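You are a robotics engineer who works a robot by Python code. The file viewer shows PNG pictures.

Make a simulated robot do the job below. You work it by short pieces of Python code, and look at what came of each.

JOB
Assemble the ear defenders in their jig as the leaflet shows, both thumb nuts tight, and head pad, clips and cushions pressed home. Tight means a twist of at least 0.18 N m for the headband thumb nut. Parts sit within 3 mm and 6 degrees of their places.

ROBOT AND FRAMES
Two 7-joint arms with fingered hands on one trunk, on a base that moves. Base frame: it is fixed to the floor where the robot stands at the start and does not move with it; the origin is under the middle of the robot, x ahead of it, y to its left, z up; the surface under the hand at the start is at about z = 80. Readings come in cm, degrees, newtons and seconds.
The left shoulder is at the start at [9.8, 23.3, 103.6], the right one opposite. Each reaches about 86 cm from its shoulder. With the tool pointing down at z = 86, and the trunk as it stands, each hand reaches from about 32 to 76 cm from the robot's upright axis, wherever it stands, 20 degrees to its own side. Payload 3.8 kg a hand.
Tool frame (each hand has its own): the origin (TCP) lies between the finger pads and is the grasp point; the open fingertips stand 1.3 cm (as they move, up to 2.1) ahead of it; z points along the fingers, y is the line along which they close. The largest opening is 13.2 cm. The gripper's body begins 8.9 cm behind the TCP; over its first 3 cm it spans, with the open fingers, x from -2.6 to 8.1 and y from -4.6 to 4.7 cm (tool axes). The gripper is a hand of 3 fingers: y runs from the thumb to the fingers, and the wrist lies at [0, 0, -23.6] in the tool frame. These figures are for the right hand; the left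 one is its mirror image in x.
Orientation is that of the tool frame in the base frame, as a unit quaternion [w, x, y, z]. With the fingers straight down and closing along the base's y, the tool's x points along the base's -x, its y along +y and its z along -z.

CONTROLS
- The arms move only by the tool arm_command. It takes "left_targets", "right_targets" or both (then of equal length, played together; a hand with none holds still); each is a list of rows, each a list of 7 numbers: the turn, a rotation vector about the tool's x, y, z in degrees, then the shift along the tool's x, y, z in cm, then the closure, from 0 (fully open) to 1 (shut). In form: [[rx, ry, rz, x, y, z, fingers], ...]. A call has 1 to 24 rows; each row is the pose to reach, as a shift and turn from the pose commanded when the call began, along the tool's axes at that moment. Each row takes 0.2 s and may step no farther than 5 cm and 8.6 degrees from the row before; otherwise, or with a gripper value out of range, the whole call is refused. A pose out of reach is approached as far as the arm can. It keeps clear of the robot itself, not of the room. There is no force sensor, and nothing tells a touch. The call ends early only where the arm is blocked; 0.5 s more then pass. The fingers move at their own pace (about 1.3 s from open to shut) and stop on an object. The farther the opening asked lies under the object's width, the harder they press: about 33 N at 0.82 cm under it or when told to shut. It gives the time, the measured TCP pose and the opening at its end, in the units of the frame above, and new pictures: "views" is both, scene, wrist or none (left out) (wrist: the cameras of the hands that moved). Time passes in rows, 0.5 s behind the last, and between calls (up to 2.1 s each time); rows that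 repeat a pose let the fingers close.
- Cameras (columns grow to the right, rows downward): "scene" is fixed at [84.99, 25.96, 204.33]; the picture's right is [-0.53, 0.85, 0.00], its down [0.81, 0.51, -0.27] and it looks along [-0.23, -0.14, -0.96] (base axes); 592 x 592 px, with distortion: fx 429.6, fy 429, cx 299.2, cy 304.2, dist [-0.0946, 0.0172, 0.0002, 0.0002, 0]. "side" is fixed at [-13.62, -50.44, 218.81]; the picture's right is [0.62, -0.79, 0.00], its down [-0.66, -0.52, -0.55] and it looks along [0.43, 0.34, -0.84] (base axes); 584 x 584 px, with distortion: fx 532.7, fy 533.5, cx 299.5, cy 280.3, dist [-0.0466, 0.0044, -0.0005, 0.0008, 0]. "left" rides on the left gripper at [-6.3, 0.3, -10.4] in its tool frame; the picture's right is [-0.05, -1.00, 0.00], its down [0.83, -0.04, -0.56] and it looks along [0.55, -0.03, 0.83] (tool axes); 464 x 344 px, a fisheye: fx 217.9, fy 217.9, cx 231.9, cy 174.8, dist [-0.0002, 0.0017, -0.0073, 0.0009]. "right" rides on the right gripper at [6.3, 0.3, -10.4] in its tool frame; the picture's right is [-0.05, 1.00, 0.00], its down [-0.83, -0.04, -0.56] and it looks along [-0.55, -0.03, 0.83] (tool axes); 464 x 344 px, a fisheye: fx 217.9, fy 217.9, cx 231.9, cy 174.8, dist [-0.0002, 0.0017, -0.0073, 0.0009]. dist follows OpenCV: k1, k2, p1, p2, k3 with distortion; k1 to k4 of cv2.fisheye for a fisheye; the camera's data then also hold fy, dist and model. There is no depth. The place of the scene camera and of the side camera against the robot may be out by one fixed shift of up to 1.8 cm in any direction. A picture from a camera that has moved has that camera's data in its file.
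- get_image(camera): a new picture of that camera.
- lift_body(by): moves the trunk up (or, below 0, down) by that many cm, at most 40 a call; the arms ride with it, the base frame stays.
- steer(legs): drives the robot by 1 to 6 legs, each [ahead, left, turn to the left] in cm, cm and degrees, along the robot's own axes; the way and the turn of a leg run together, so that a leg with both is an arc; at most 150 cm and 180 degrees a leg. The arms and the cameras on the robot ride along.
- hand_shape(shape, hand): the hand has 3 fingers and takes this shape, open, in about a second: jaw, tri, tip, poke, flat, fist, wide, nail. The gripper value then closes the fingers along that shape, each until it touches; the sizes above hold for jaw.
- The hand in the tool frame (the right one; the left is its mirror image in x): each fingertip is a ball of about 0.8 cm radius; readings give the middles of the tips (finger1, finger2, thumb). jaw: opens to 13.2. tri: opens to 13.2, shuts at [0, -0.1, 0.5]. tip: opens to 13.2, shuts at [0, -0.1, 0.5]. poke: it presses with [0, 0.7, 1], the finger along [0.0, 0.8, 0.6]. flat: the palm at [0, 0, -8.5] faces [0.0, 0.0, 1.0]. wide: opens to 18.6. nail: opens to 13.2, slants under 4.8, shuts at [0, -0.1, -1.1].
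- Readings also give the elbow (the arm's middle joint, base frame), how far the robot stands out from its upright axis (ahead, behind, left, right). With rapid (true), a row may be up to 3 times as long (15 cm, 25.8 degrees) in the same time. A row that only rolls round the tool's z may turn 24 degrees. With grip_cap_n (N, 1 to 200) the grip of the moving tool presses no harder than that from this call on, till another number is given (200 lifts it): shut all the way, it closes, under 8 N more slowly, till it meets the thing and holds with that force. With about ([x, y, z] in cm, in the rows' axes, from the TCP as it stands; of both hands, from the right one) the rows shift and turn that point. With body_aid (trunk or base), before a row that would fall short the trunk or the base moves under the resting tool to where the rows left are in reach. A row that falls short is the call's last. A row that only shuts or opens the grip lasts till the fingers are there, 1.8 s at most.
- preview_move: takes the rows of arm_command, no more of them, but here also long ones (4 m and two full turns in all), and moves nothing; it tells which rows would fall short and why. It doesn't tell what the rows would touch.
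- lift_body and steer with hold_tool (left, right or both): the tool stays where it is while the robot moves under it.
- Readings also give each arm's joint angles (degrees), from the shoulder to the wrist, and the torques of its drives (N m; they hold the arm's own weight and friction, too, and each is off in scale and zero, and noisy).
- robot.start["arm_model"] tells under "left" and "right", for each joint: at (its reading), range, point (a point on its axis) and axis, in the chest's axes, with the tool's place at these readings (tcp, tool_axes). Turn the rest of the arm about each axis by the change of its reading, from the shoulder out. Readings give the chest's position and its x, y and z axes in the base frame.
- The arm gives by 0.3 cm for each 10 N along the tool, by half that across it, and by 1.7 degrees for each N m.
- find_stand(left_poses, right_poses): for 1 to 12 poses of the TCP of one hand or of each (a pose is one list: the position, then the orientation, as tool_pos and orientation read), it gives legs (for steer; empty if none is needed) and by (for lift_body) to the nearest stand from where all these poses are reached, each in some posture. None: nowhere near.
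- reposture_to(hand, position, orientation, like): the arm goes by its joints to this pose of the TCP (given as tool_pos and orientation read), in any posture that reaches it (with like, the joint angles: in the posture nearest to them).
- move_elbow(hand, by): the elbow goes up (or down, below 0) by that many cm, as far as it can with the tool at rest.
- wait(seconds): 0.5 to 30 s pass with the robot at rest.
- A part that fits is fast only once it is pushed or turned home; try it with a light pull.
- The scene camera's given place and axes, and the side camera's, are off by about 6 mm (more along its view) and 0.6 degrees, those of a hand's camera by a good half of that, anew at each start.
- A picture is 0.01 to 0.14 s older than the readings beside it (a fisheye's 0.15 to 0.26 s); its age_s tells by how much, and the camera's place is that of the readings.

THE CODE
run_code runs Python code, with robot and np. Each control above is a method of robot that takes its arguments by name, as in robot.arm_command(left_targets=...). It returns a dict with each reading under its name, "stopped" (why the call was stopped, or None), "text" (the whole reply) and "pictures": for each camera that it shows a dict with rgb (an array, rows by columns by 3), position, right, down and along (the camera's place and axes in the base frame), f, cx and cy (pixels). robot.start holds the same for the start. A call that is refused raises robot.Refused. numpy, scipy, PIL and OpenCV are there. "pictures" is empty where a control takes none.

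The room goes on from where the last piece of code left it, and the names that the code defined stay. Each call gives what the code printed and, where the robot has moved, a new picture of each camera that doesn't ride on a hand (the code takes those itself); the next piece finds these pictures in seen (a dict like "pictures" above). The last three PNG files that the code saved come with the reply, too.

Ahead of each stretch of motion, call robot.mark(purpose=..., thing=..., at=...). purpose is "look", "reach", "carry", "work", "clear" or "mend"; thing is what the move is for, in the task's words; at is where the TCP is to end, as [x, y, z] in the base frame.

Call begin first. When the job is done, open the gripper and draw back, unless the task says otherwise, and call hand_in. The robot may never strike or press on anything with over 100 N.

Request:
begin()

```text
The code runs in /workdir/runs/start0.
t: 0.0
left_tool_pos: [42.36, 25.03, 106.2]
left_orientation: [0.0, 0.0, 1.0, 0.0]
left_gripper_width: 13.18
left_shape: jaw
left_fingertips: [[-1.11, 7.4, 0.5], [1.18, 7.32, 0.48], [-0.03, -7.48, 0.35]]
left_joint angles: [136.7, 84.1, -62.6, 106.5, -58.8, 115.2, -27.6]
left_joint torques: [8.69, 0.19, 6.41, -2.56, -0.08, -0.04, -0.1]
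left_elbow: [28.39, 46.95, 115.66]
right_tool_pos: [36.91, -4.45, 102.53]
right_orientation: [0.001, 0.0, 1.0, 0.001]
right_gripper_width: 13.2
right_shape: jaw
right_fingertips: [[1.15, 7.41, 0.5], [-1.24, 7.36, 0.48], [0.01, -7.5, 0.32]]
right_joint angles: [129.2, 46.7, -46.6, 110.7, 116.7, -115.2, 12.5]
right_joint torques: [17.47, 0.89, 6.58, -2.61, 0.08, 0.0, 0.13]
right_elbow: [40.33, -30.95, 112.32]
trunk travel left (down, up): [-32.5, 15.7]
robot x, y, heading: [-0.27, 0.29, -0.2]
stands out: [51.1, 28.3, 54.1, 37.5]
chest position: [5.14, -0.09, 102.5]
chest axes: [[0.8578, 0.0, -0.514], [0.0, 1.0, 0.0], [0.514, 0.0, 0.8578]]
at 0 s; pictures: scene, side
```

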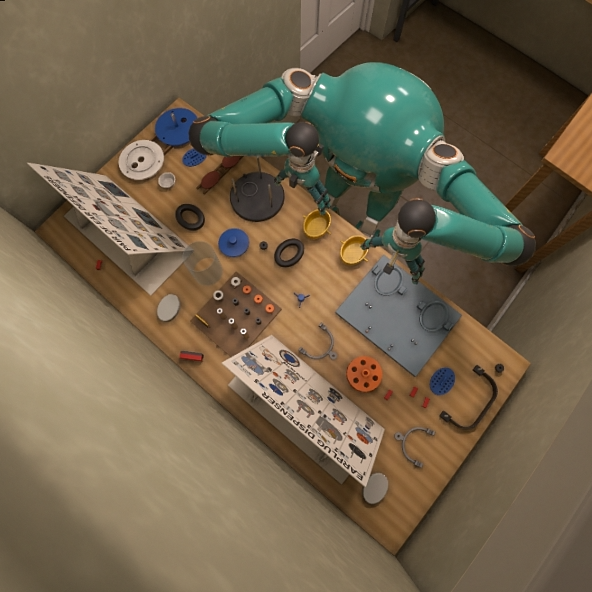

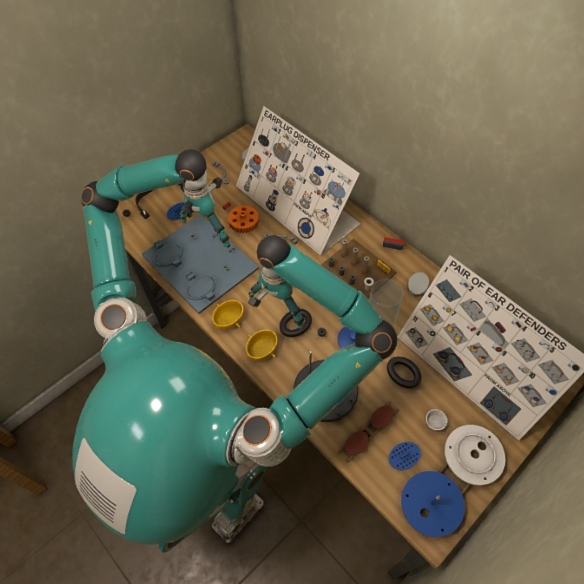

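```python
from PIL import Image
import cv2, os
print(robot.start.keys())
P=robot.start['pictures']
for k,v in P.items(): print(k,{a:(b if a!='rgb' else b.shape) for a,b in v.items()})
def save(name,rgb,box=None,s=1):
    im=Image.fromarray(rgb)
    if box: im=im.crop(box)
    im=im.resize((int(im.width*s),int(im.height*s)),Image.LANCZOS); im.save(name)
save('a.png',P['side']['rgb'],(390,245,584,445),6)
L=robot.get_image(camera='left');R=robot.get_image(camera='right')
print(L.keys())
print(robot.start['arm_model'])
```

```text
dict_keys(['stopped', 'text', 't', 'left_tool_pos', 'left_orientation', 'left_gripper_width', 'left_shape', 'left_fingertips', 'left_joint angles', 'left_joint torques', 'left_elbow', 'right_tool_pos', 'right_orientation', 'right_gripper_width', 'right_shape', 'right_fingertips', 'right_joint angles', 'right_joint torques', 'right_elbow', 'trunk travel left (down, up)', 'robot x, y, heading', 'stands out', 'chest position', 'chest axes', 'pictures', 'arm_model'])
scene {'position': array([ 84.99,  25.96, 204.33]), 'right': array([-0.5343,  0.8453,  0.    ]), 'down': array([ 0.8147,  0.5149, -0.2667]), 'along': array([-0.2255, -0.1425, -0.9638]), 'f': 429.6, 'cx': 299.2, 'cy': 304.2, 'fy': 429.0, 'dist': array([-0.0946,  0.0172,  0.0002,  0.0002,  0.    ]), 'model': 'radial', 'age_s': 0.053, 'rgb': (592, 592, 3)}
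right {'position': array([ 30.64,  -4.19, 112.93]), 'right': array([5.210e-02, 9.986e-01, 8.000e-04]), 'down': array([ 0.8309, -0.0437,  0.5547]), 'along': array([ 0.554 , -0.0282, -0.832 ]), 'f': 217.9, 'cx': 231.9, 'cy': 174.8, 'fy': 217.9, 'dist': array([-0.0002,  0.0017, -0.0073,  0.0009]), 'model': 'fisheye', 'age_s': 0.165, 'rgb': (344, 464, 3)}
left {'position': array([ 48.7 ,  25.28, 116.61]), 'right': array([ 5.160e-02, -9.986e-01, -5.000e-04]), 'down': array([-0.83  , -0.0432,  0.5561]), 'along': array([-0.5554, -0.0283, -0.8311]), 'f': 217.9, 'cx': 231.9, 'cy': 174.8, 'fy': 217.9, 'dist': array([-0.0002,  0.0017, -0.0073,  0.0009]), 'model': 'fisheye', 'age_s': 0.249, 'rgb': (344, 464, 3)}
side {'position': array([-13.62, -50.44, 218.81]), 'right': array([ 0.619 , -0.7854,  0.    ]), 'down': array([-0.6573, -0.518 , -0.5473]), 'along': array([ 0.4299,  0.3388, -0.8369]), 'f': 532.7, 'cx': 299.5, 'cy': 280.3, 'fy': 533.5, 'dist': array([-0.0466,  0.0044, -0.0005,  0.0008,  0.    ]), 'model': 'radial', 'age_s': 0.048, 'rgb': (584, 584, 3)}
dict_keys(['stopped', 'text', 'taken', 'pictures'])
{'left': {'at': [136.66, 84.11, -62.63, 106.49, -58.82, 115.16, -27.56], 'range': [[-66.0, 170.0], [-23.0, 147.0], [-147.0, 147.0], [2.0, 144.0], [-164.0, 164.0], [-115.0, 115.0], [-172.0, 172.0]], 'point': [[2.0, 17.39, 0.0], [3.4, 23.25, 3.37], [6.0, 30.94, 8.63], [12.74, 47.09, 23.18], [15.04, 41.2, 30.89], [17.89, 24.96, 42.63], [20.71, 24.96, 37.91]], 'axis': [[0.0, -0.9553, -0.2955], [-0.7273, -0.2028, 0.6557], [-0.269, -0.7946, -0.5442], [0.9361, -0.0829, -0.3417], [-0.1407, 0.8022, -0.5802], [0.7604, 0.4629, 0.4556], [-0.514, 0.0002, 0.8578]], 'slides': [False, False, False, False, False, False, False], 'tcp': [30.03, 24.96, 22.36], 'tool_axes': [[-0.8578, -0.0002, -0.514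], [-0.0001, 1.0, -0.0003], [0.514, -0.0002, -0.8578]]}, 'right': {'at': [129.22, 46.66, -46.63, 110.73, 116.66, -115.17, 12.48], 'range': [[-66.0, 170.0], [-23.0, 147.0], [-147.0, 147.0], [2.0, 144.0], [-164.0, 164.0], [-115.0, 115.0], [-172.0, 172.0]], 'point': [[2.0, -17.39, 0.0], [3.58, -23.31, 3.18], [10.1, -26.28, 9.67], [24.86, -30.76, 26.41], [22.89, -22.33, 31.35], [15.08, -4.45, 36.72], [17.91, -4.44, 32.0]], 'axis': [[0.0, -0.9553, 0.2955], [0.6323, -0.2289, -0.7401], [0.6745, -0.3073, 0.6713], [-0.7214, -0.4679, 0.5106], [-0.3857, 0.8838, 0.2649], [0.8377, 0.2152, 0.5019], [0.5139, 0.0002, -0.8579]], 'slides': [False, False, False, False, False, False, False], 'tcp': [27.23, -4.44, 16.44], 'tool_axes': [[-0.8579, 0.0008, -0.5139], [0.0006, 1.0, 0.0006], [0.5139, 0.0002, -0.8579]]}}
at 0 s; pictures: a.png
```

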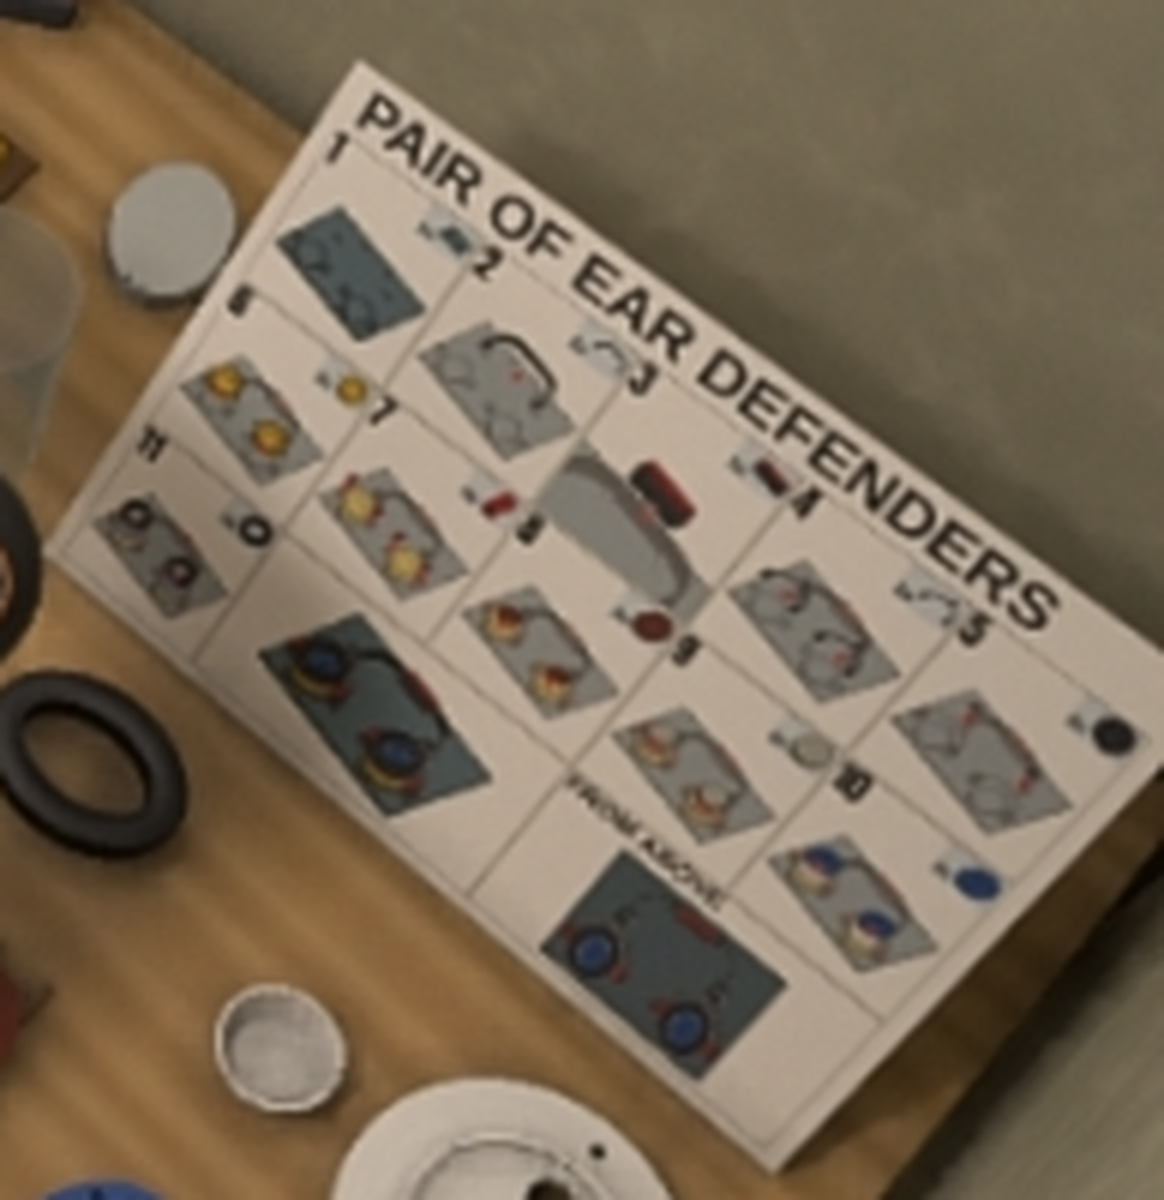

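```python
save('l.png',L['pictures']['left']['rgb'],None,2.5)
save('r.png',R['pictures']['right']['rgb'],None,2.5)
save('s.png',P['scene']['rgb'],(20,80,540,560),2.8)
```

```text
at 0 s; pictures: l.png, r.png, s.png
```

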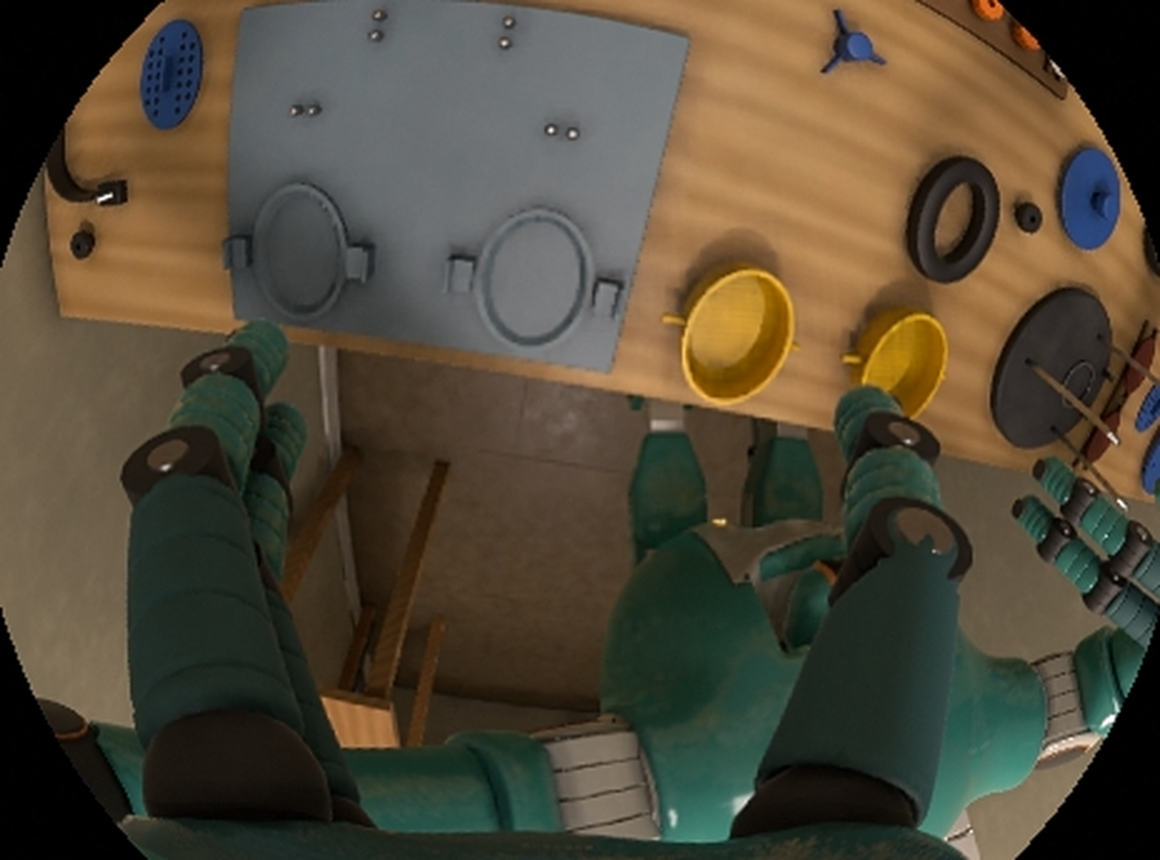

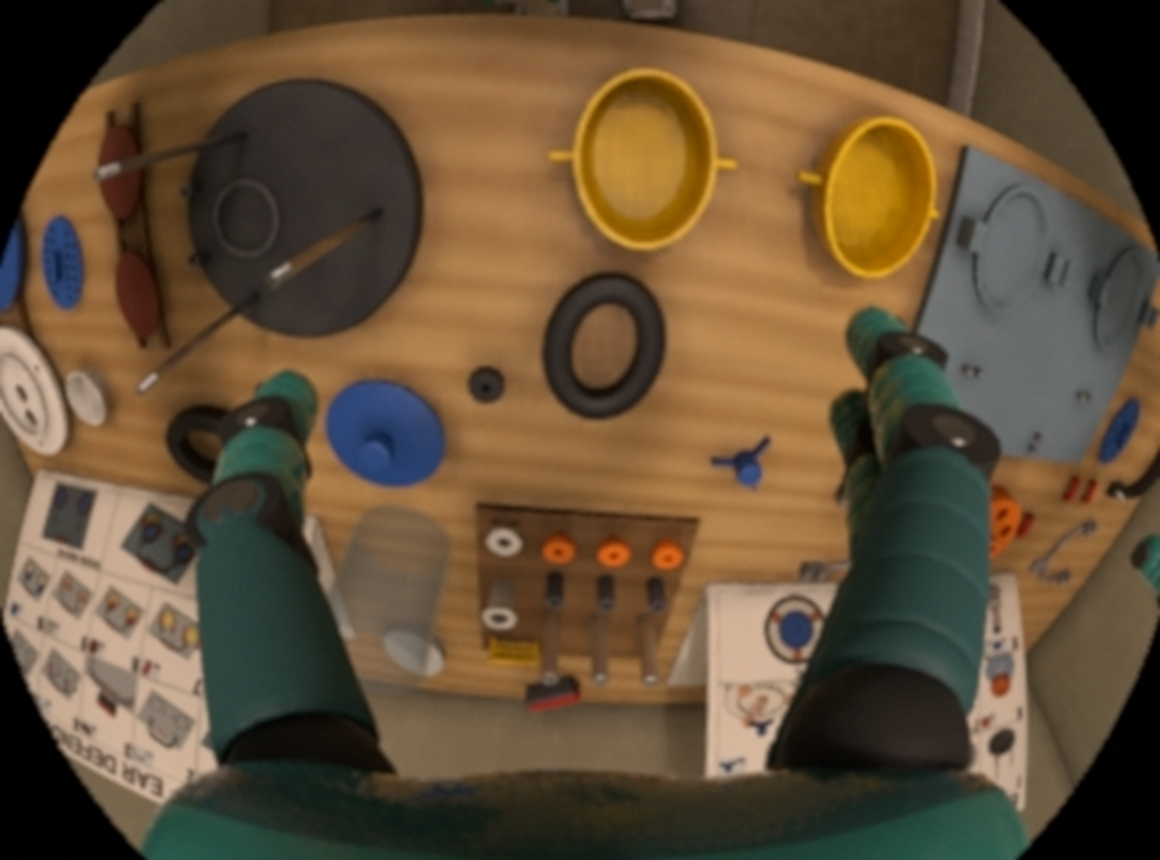

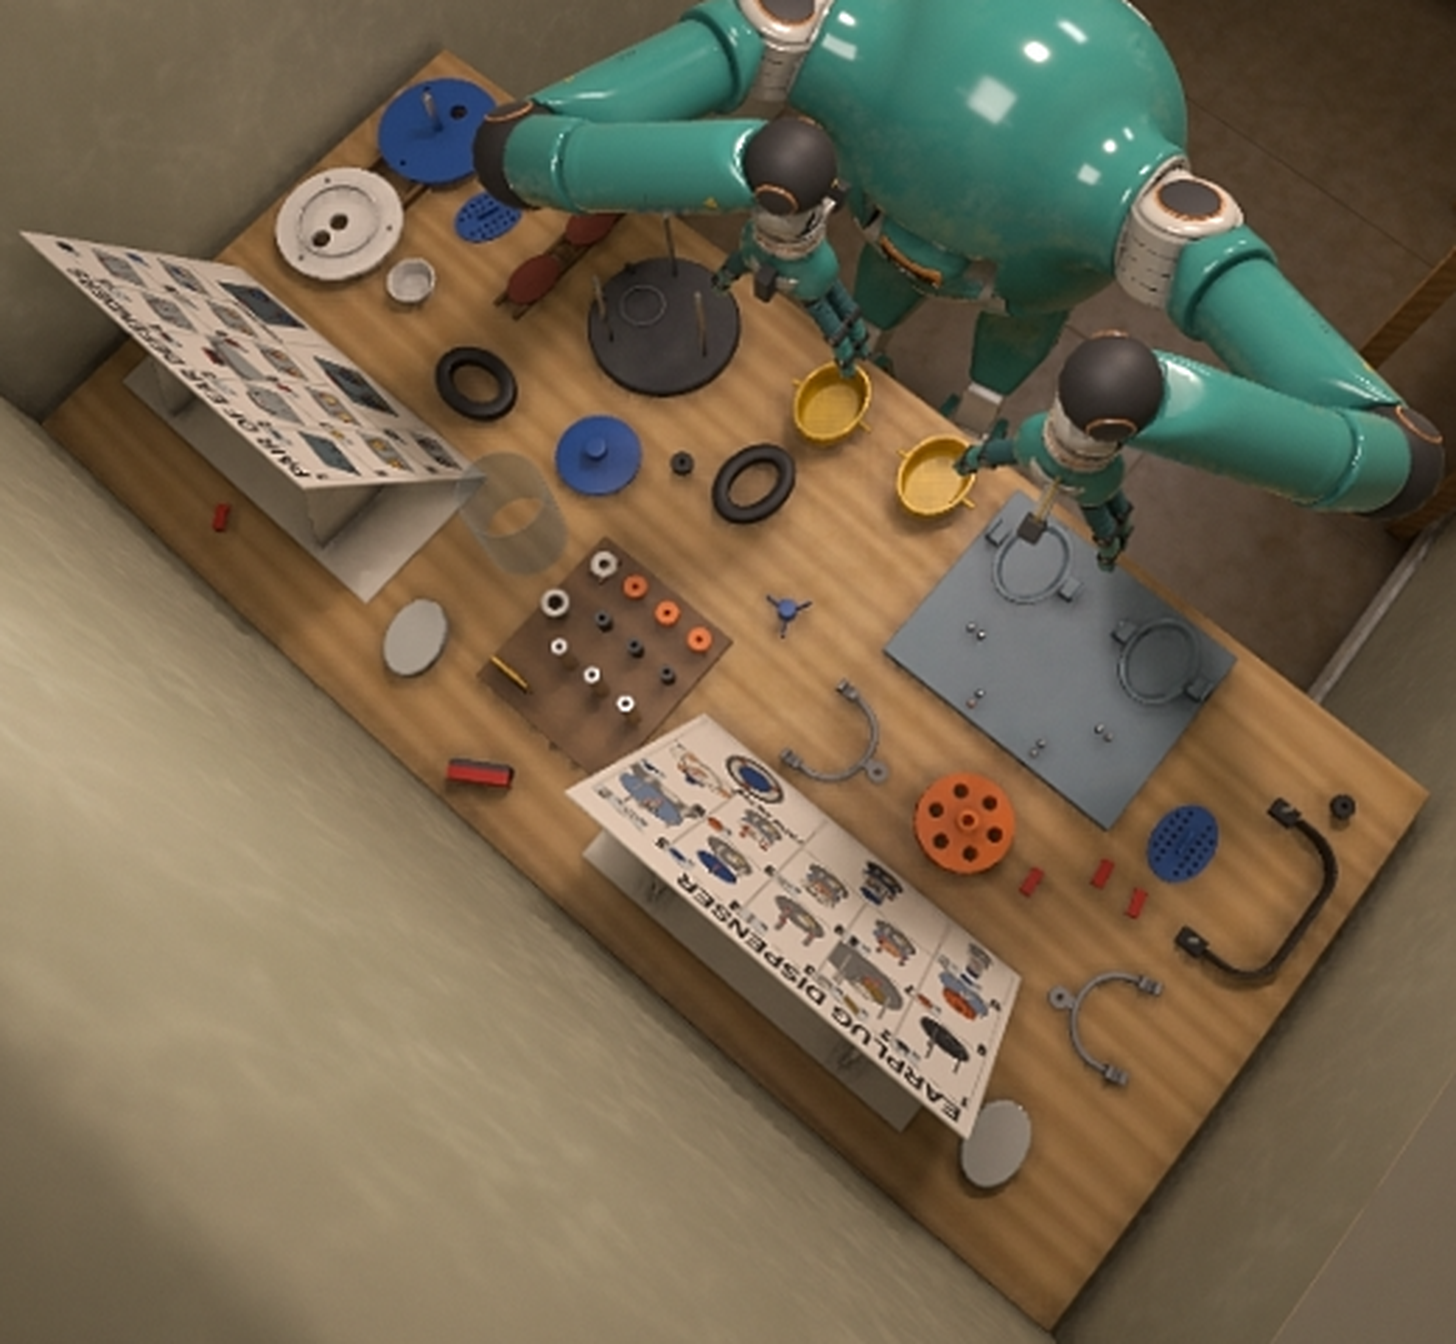

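```python
from scipy.spatial.transform import Rotation as Rot
from PIL import ImageDraw
def camR(c):
    M=np.array([c['right'],c['down'],c['along']],float)
    u,s,vt=np.linalg.svd(M); return u@vt
def proj(c,X):
    X=np.asarray(X,float); sh=X.shape[:-1]; X=X.reshape(-1,3)
    p=(X-np.array(c['position']))@camR(c).T
    d=c['dist']
    if c['model']=='fisheye':
        r=np.hypot(p[:,0],p[:,1]); th=np.arctan2(r,p[:,2])
        td=th*(1+d[0]*th**2+d[1]*th**4+d[2]*th**6+d[3]*th**8)
        x=p[:,0]/np.maximum(r,1e-9)*td; y=p[:,1]/np.maximum(r,1e-9)*td
    else:
        a=p[:,0]/p[:,2]; b=p[:,1]/p[:,2]; r2=a*a+b*b
        k=1+d[0]*r2+d[1]*r2**2+d[4]*r2**3
        x=a*k+2*d[2]*a*b+d[3]*(r2+2*a*a); y=b*k+d[2]*(r2+2*b*b)+2*d[3]*a*b
    return np.stack([c['f']*x+c['cx'],c['fy']*y+c['cy']],-1).reshape(sh+(2,))
def ray(c,uv):
    uv=np.asarray(uv,float).reshape(-1,1,2)
    K=np.array([[c['f'],0,c['cx']],[0,c['fy'],c['cy']],[0,0,1]])
    if c['model']=='fisheye':
        xd=(uv[:,0,0]-c['cx'])/c['f']; yd=(uv[:,0,1]-c['cy'])/c['fy']; td=np.hypot(xd,yd); th=td.copy(); d=c['dist']
        for i in range(20): th=td/(1+d[0]*th**2+d[1]*th**4+d[2]*th**6+d[3]*th**8)
        s=np.sin(th)/np.maximum(td,1e-9); v=np.stack([xd*s,yd*s,np.cos(th)],-1)
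    else:
        n=cv2.undistortPoints(uv,K,np.array(c['dist']))[:,0]; v=np.c_[n,np.ones(len(n))]
    v=v@camR(c); return v/np.linalg.norm(v,axis=1,keepdims=True)
def onz(c,uv,z):
    v=ray(c,uv); o=np.array(c['position']); r=o+v*((z-o[2])/v[:,2])[:,None]
    return r[0] if np.ndim(uv)==1 else r
def tri(obs):
    A=np.zeros((3,3));b=np.zeros(3)
    for c,uv in obs:
        v=ray(c,uv)[0];M=np.eye(3)-np.outer(v,v);A+=M;b+=M@np.array(c['position'])
    X=np.linalg.solve(A,b); return X,[np.round(proj(c,X)-uv,1) for c,uv in obs]
def grab(cam,n=6):
    a=[robot.get_image(camera=cam)['pictures'][cam] for i in range(n)]
    c=dict(a[-1]); c['rgb']=np.mean([x['rgb'].astype(np.float32) for x in a],0).round().astype(np.uint8); return c
def ortho(c,x0,x1,y0,y1,z,ppc=12,grid=5,name=None,gain=1.0,gamma=1.0):
    # picture: up = +x, left = +y
    xs=x1-(np.arange(int((x1-x0)*ppc))+.5)/ppc; ys=y1-(np.arange(int((y1-y0)*ppc))+.5)/ppc
    X,Y=np.meshgrid(xs,ys,indexing='ij'); uv=proj(c,np.stack([X,Y,np.full_like(X,z)],-1)).astype(np.float32)
    im=cv2.remap(c['rgb'],uv[...,0],uv[...,1],cv2.INTER_CUBIC)
    if gain!=1 or gamma!=1: im=np.clip(255*(im/255.)**gamma*gain,0,255).astype(np.uint8)
    im=Image.fromarray(im)
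    if grid:
        d=ImageDraw.Draw(im,'RGBA')
        for x in np.arange(np.ceil(x0/grid)*grid,x1+1e-6,grid):
            r=(x1-x)*ppc; d.line([(0,r),(im.width,r)],fill=(0,255,255,60)); d.text((2,r-11),'%g'%x,fill=(255,255,0,255))
        for y in np.arange(np.ceil(y0/grid)*grid,y1+1e-6,grid):
            r=(y1-y)*ppc; d.line([(r,0),(r,im.height)],fill=(0,255,255,60)); d.text((r+2,2),'%g'%y,fill=(255,255,0,255))
    if name: im.save(name)
    return im
S0=grab('scene',10);D0=grab('side',10);L0=grab('left',8);R0=grab('right',8)
ortho(S0,15,95,-75,75,80,11,5,'a.png');ortho(D0,15,95,-75,75,80,11,5,'b.png');
```

```text
at 0 s; pictures: a.png, b.png
```

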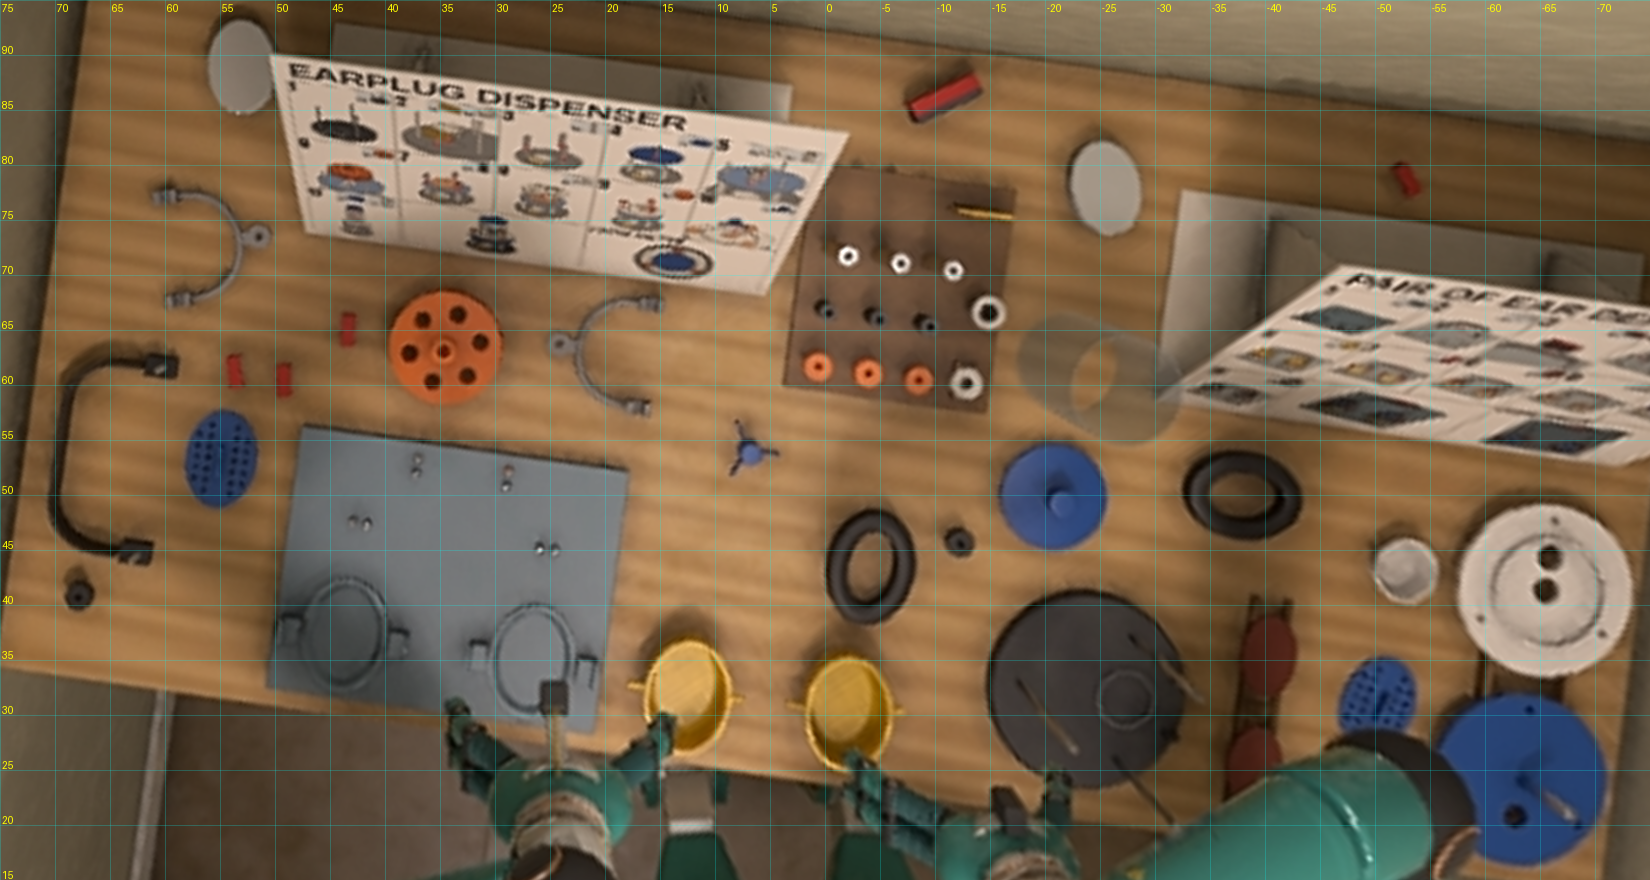

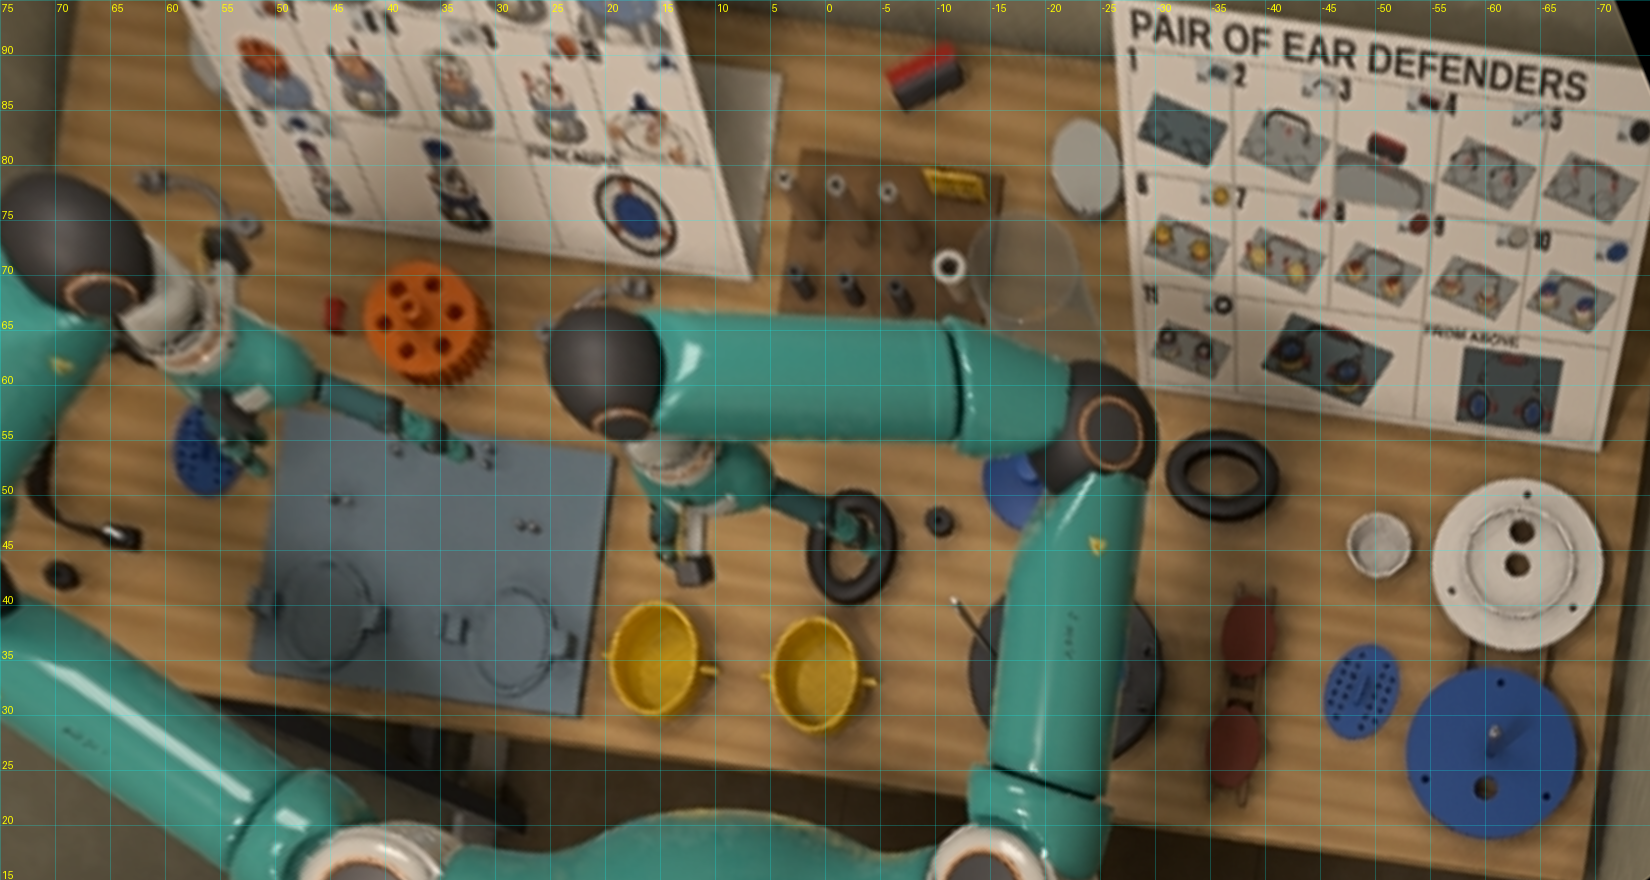

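```python
D0=grab('side',24)
src=np.float32([[450.0,255.0],[593,356.5],[519.3,440.3],[397.7,335.5]])
W,H=1500,1100
M=cv2.getPerspectiveTransform(np.float32([[0,0],[W,0],[W,H],[0,H]]),src)
im=cv2.warpPerspective(D0['rgb'],M,(W,H),flags=cv2.INTER_LANCZOS4|cv2.WARP_INVERSE_MAP)
b=cv2.GaussianBlur(im,(0,0),7); im=np.clip(im*1.9-b*0.9,0,255).astype(np.uint8)
Image.fromarray(np.clip(im*1.2,0,255).astype(np.uint8)).save('a.png')
ortho(L0,25,62,15,75,80.6,25,5,'b.png');
ortho(R0,15,90,-60,25,80,18,5,'c.png');
```

```text
at 0 s; pictures: a.png, b.png, c.png
```

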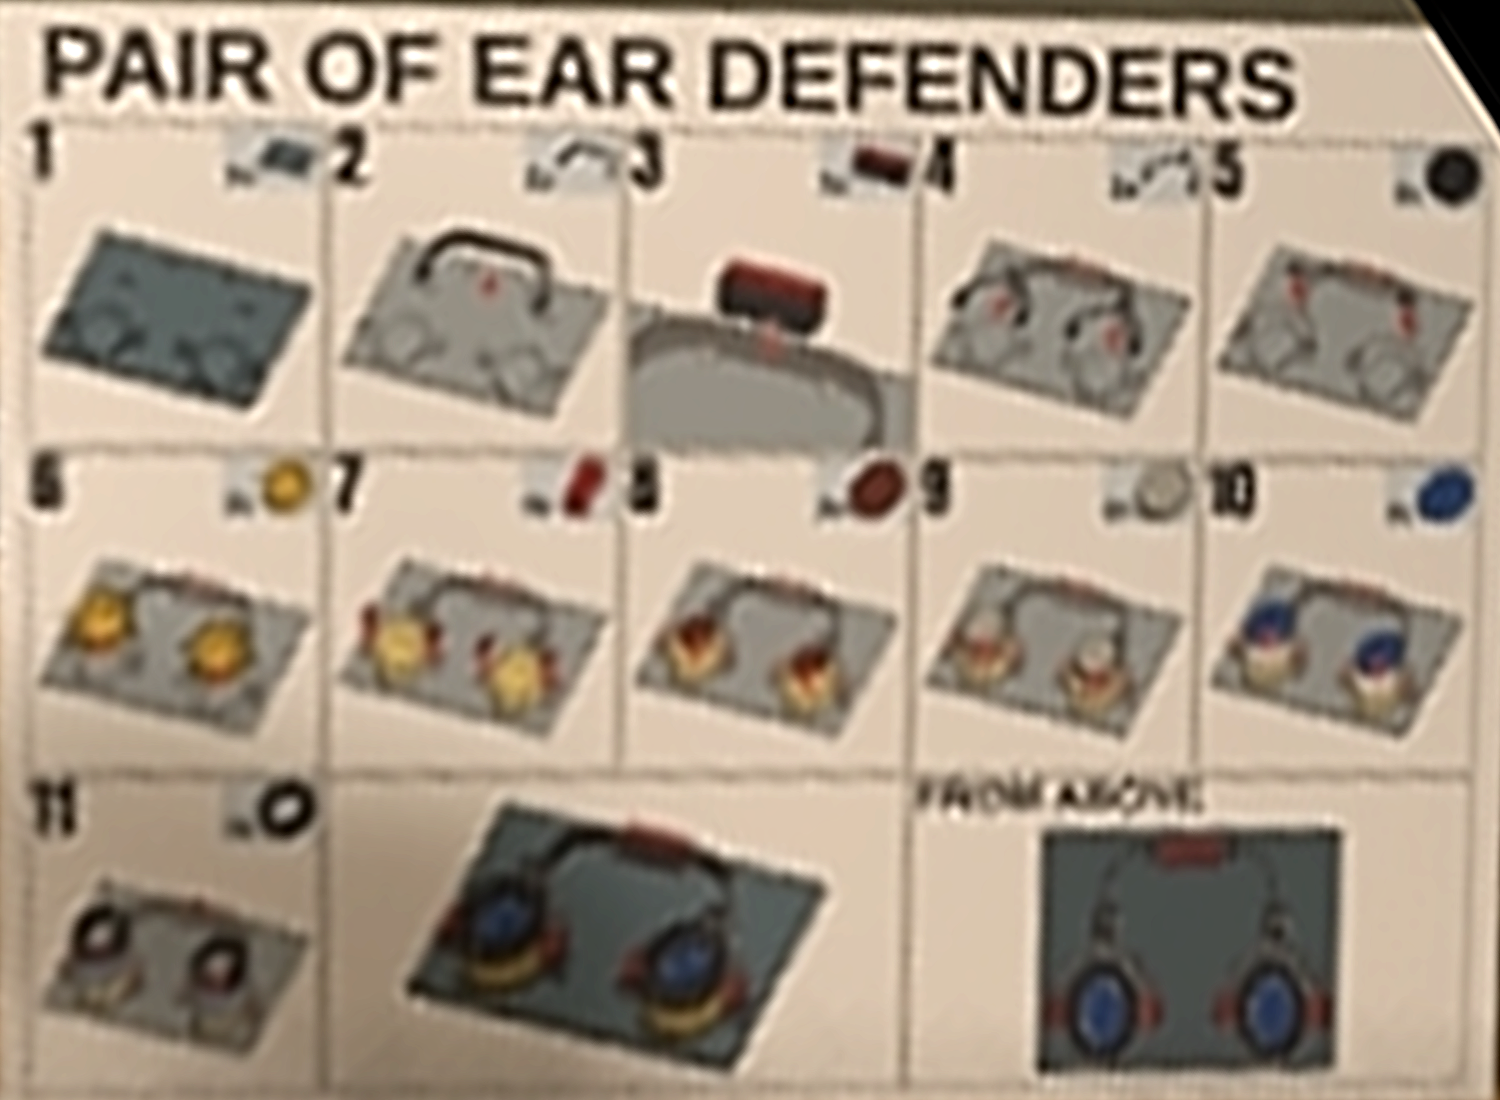

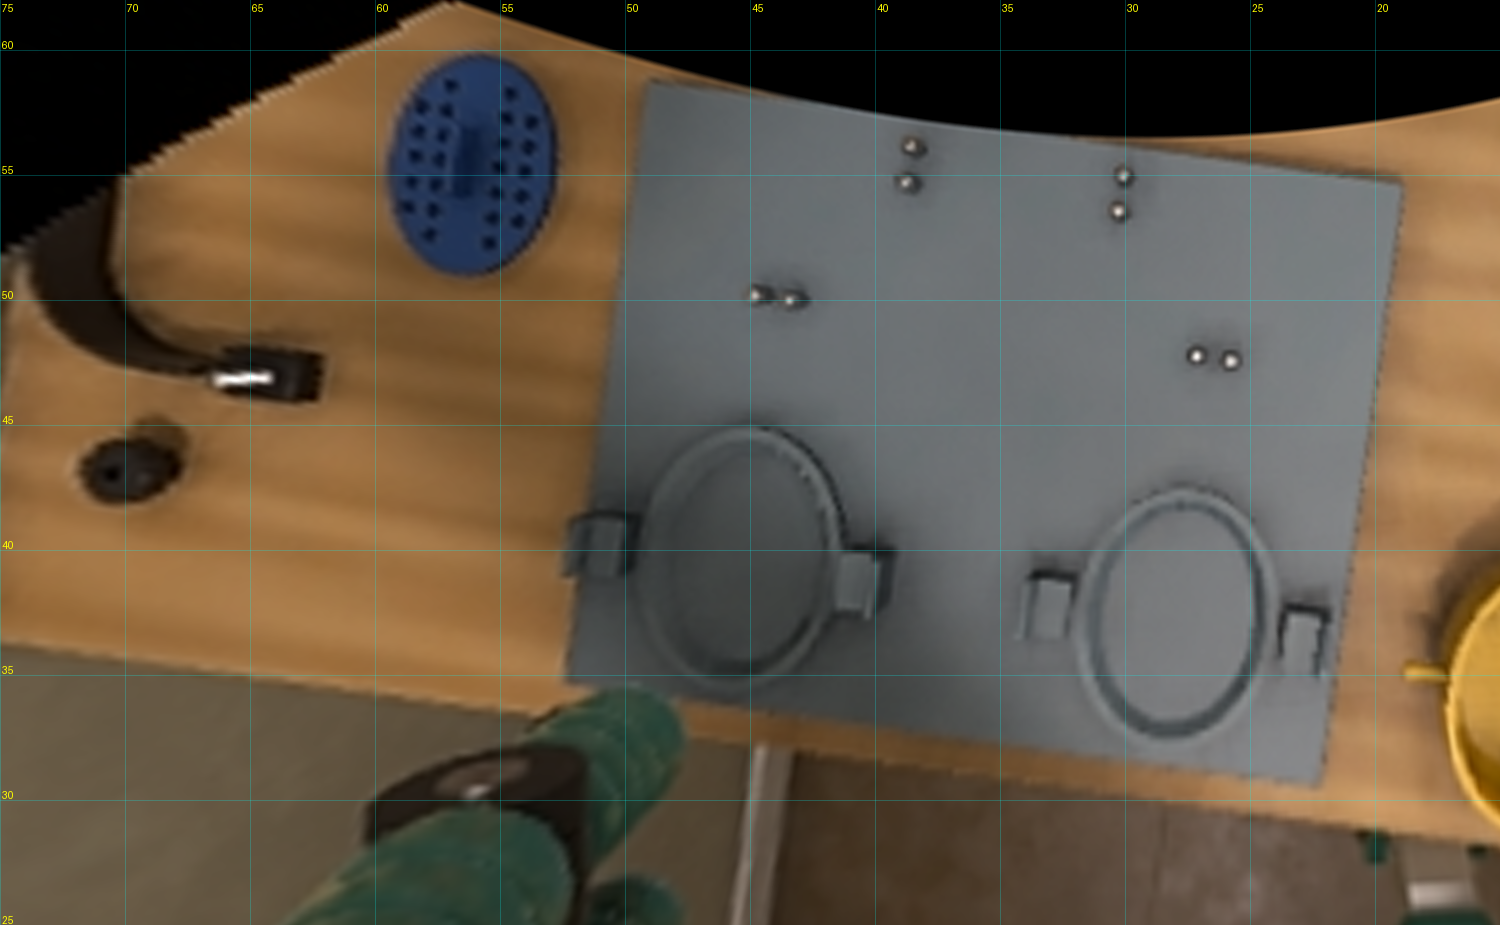

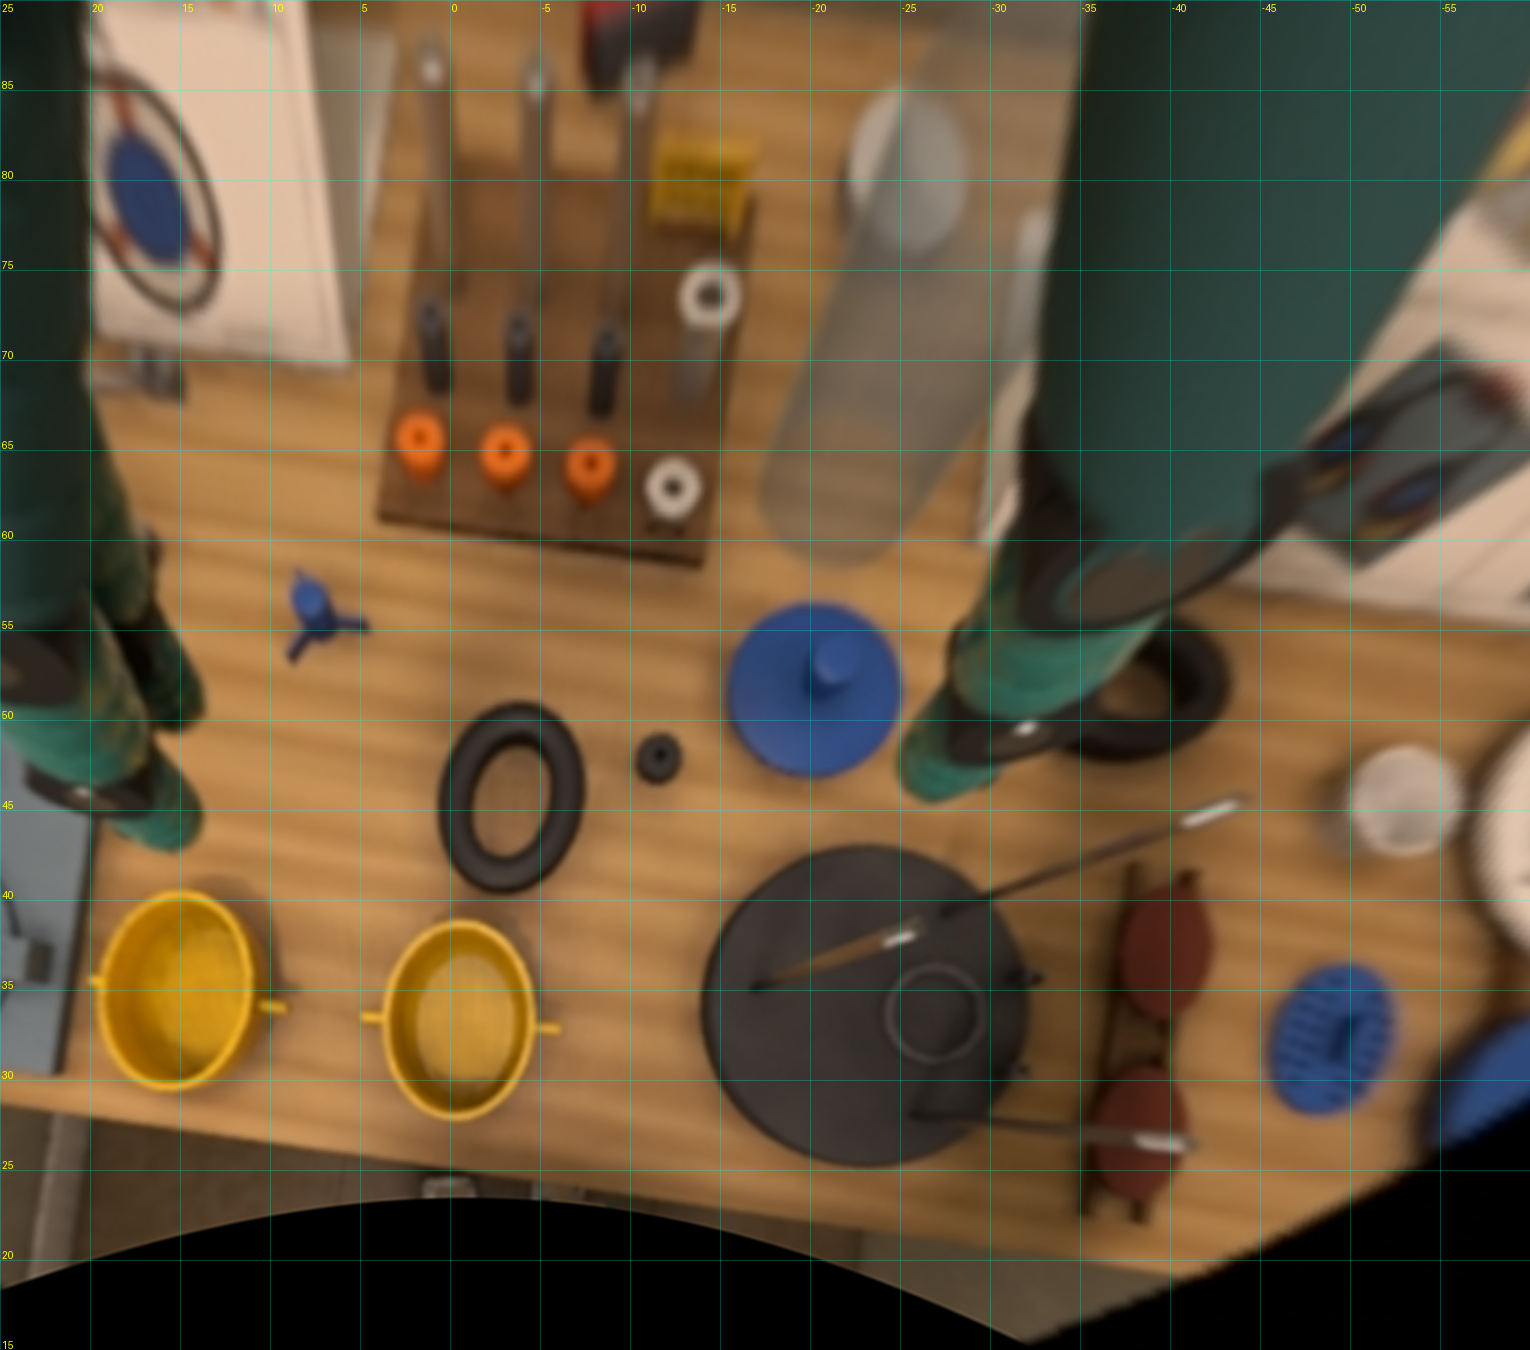

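```python
def zoom(c,box,s,name=None,step=10,gain=1.0,gamma=1.0,pts=None):
    u0,v0,u1,v1=box
    us=u0+(np.arange(int((u1-u0)*s))+.5)/s; vs=v0+(np.arange(int((v1-v0)*s))+.5)/s
    U,V=np.meshgrid(us,vs)
    im=cv2.remap(c['rgb'],U.astype(np.float32),V.astype(np.float32),cv2.INTER_CUBIC)
    if gain!=1 or gamma!=1: im=np.clip(255*(im/255.)**gamma*gain,0,255).astype(np.uint8)
    im=Image.fromarray(im); d=ImageDraw.Draw(im,'RGBA')
    if step:
        for u in np.arange(np.ceil(u0/step)*step,u1,step):
            r=(u-u0)*s; d.line([(r,0),(r,im.height)],fill=(0,255,255,40)); d.text((r+2,2),'%d'%u,fill=(255,255,0,255))
        for v in np.arange(np.ceil(v0/step)*step,v1,step):
            r=(v-v0)*s; d.line([(0,r),(im.width,r)],fill=(0,255,255,40)); d.text((2,r+1),'%d'%v,fill=(255,255,0,255))
    if pts is not None:
        for p in np.reshape(pts,(-1,2)):
            x=(p[0]-u0)*s;y=(p[1]-v0)*s; d.ellipse([x-1.5,y-1.5,x+1.5,y+1.5],fill=(0,255,0,255))
    if name: im.save(name)
    return im
S0=grab('scene',24)
zoom(S0,(320,240,540,510),5.5,'a.png',gamma=.8)
zoom(S0,(20,90,300,380),5,'b.png',gamma=.8)
zoom(D0,(100,90,420,370),4.5,'c.png',gamma=.8)
for uv in [(543,158),(588,97),(592,190)]: print(onz(S0,uv,75),onz(S0,uv,90))
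```

```text
[-38.72406395  51.95206322  75.        ] [-24.37541353  48.93744211  90.        ]
[-76.09034049  57.02268567  75.        ] [-57.40786073  53.41996174  90.        ]
[-36.7759801   72.43136569  75.        ] [-22.65327306  67.04150653  90.        ]
at 0 s; pictures: a.png, b.png, c.png
```

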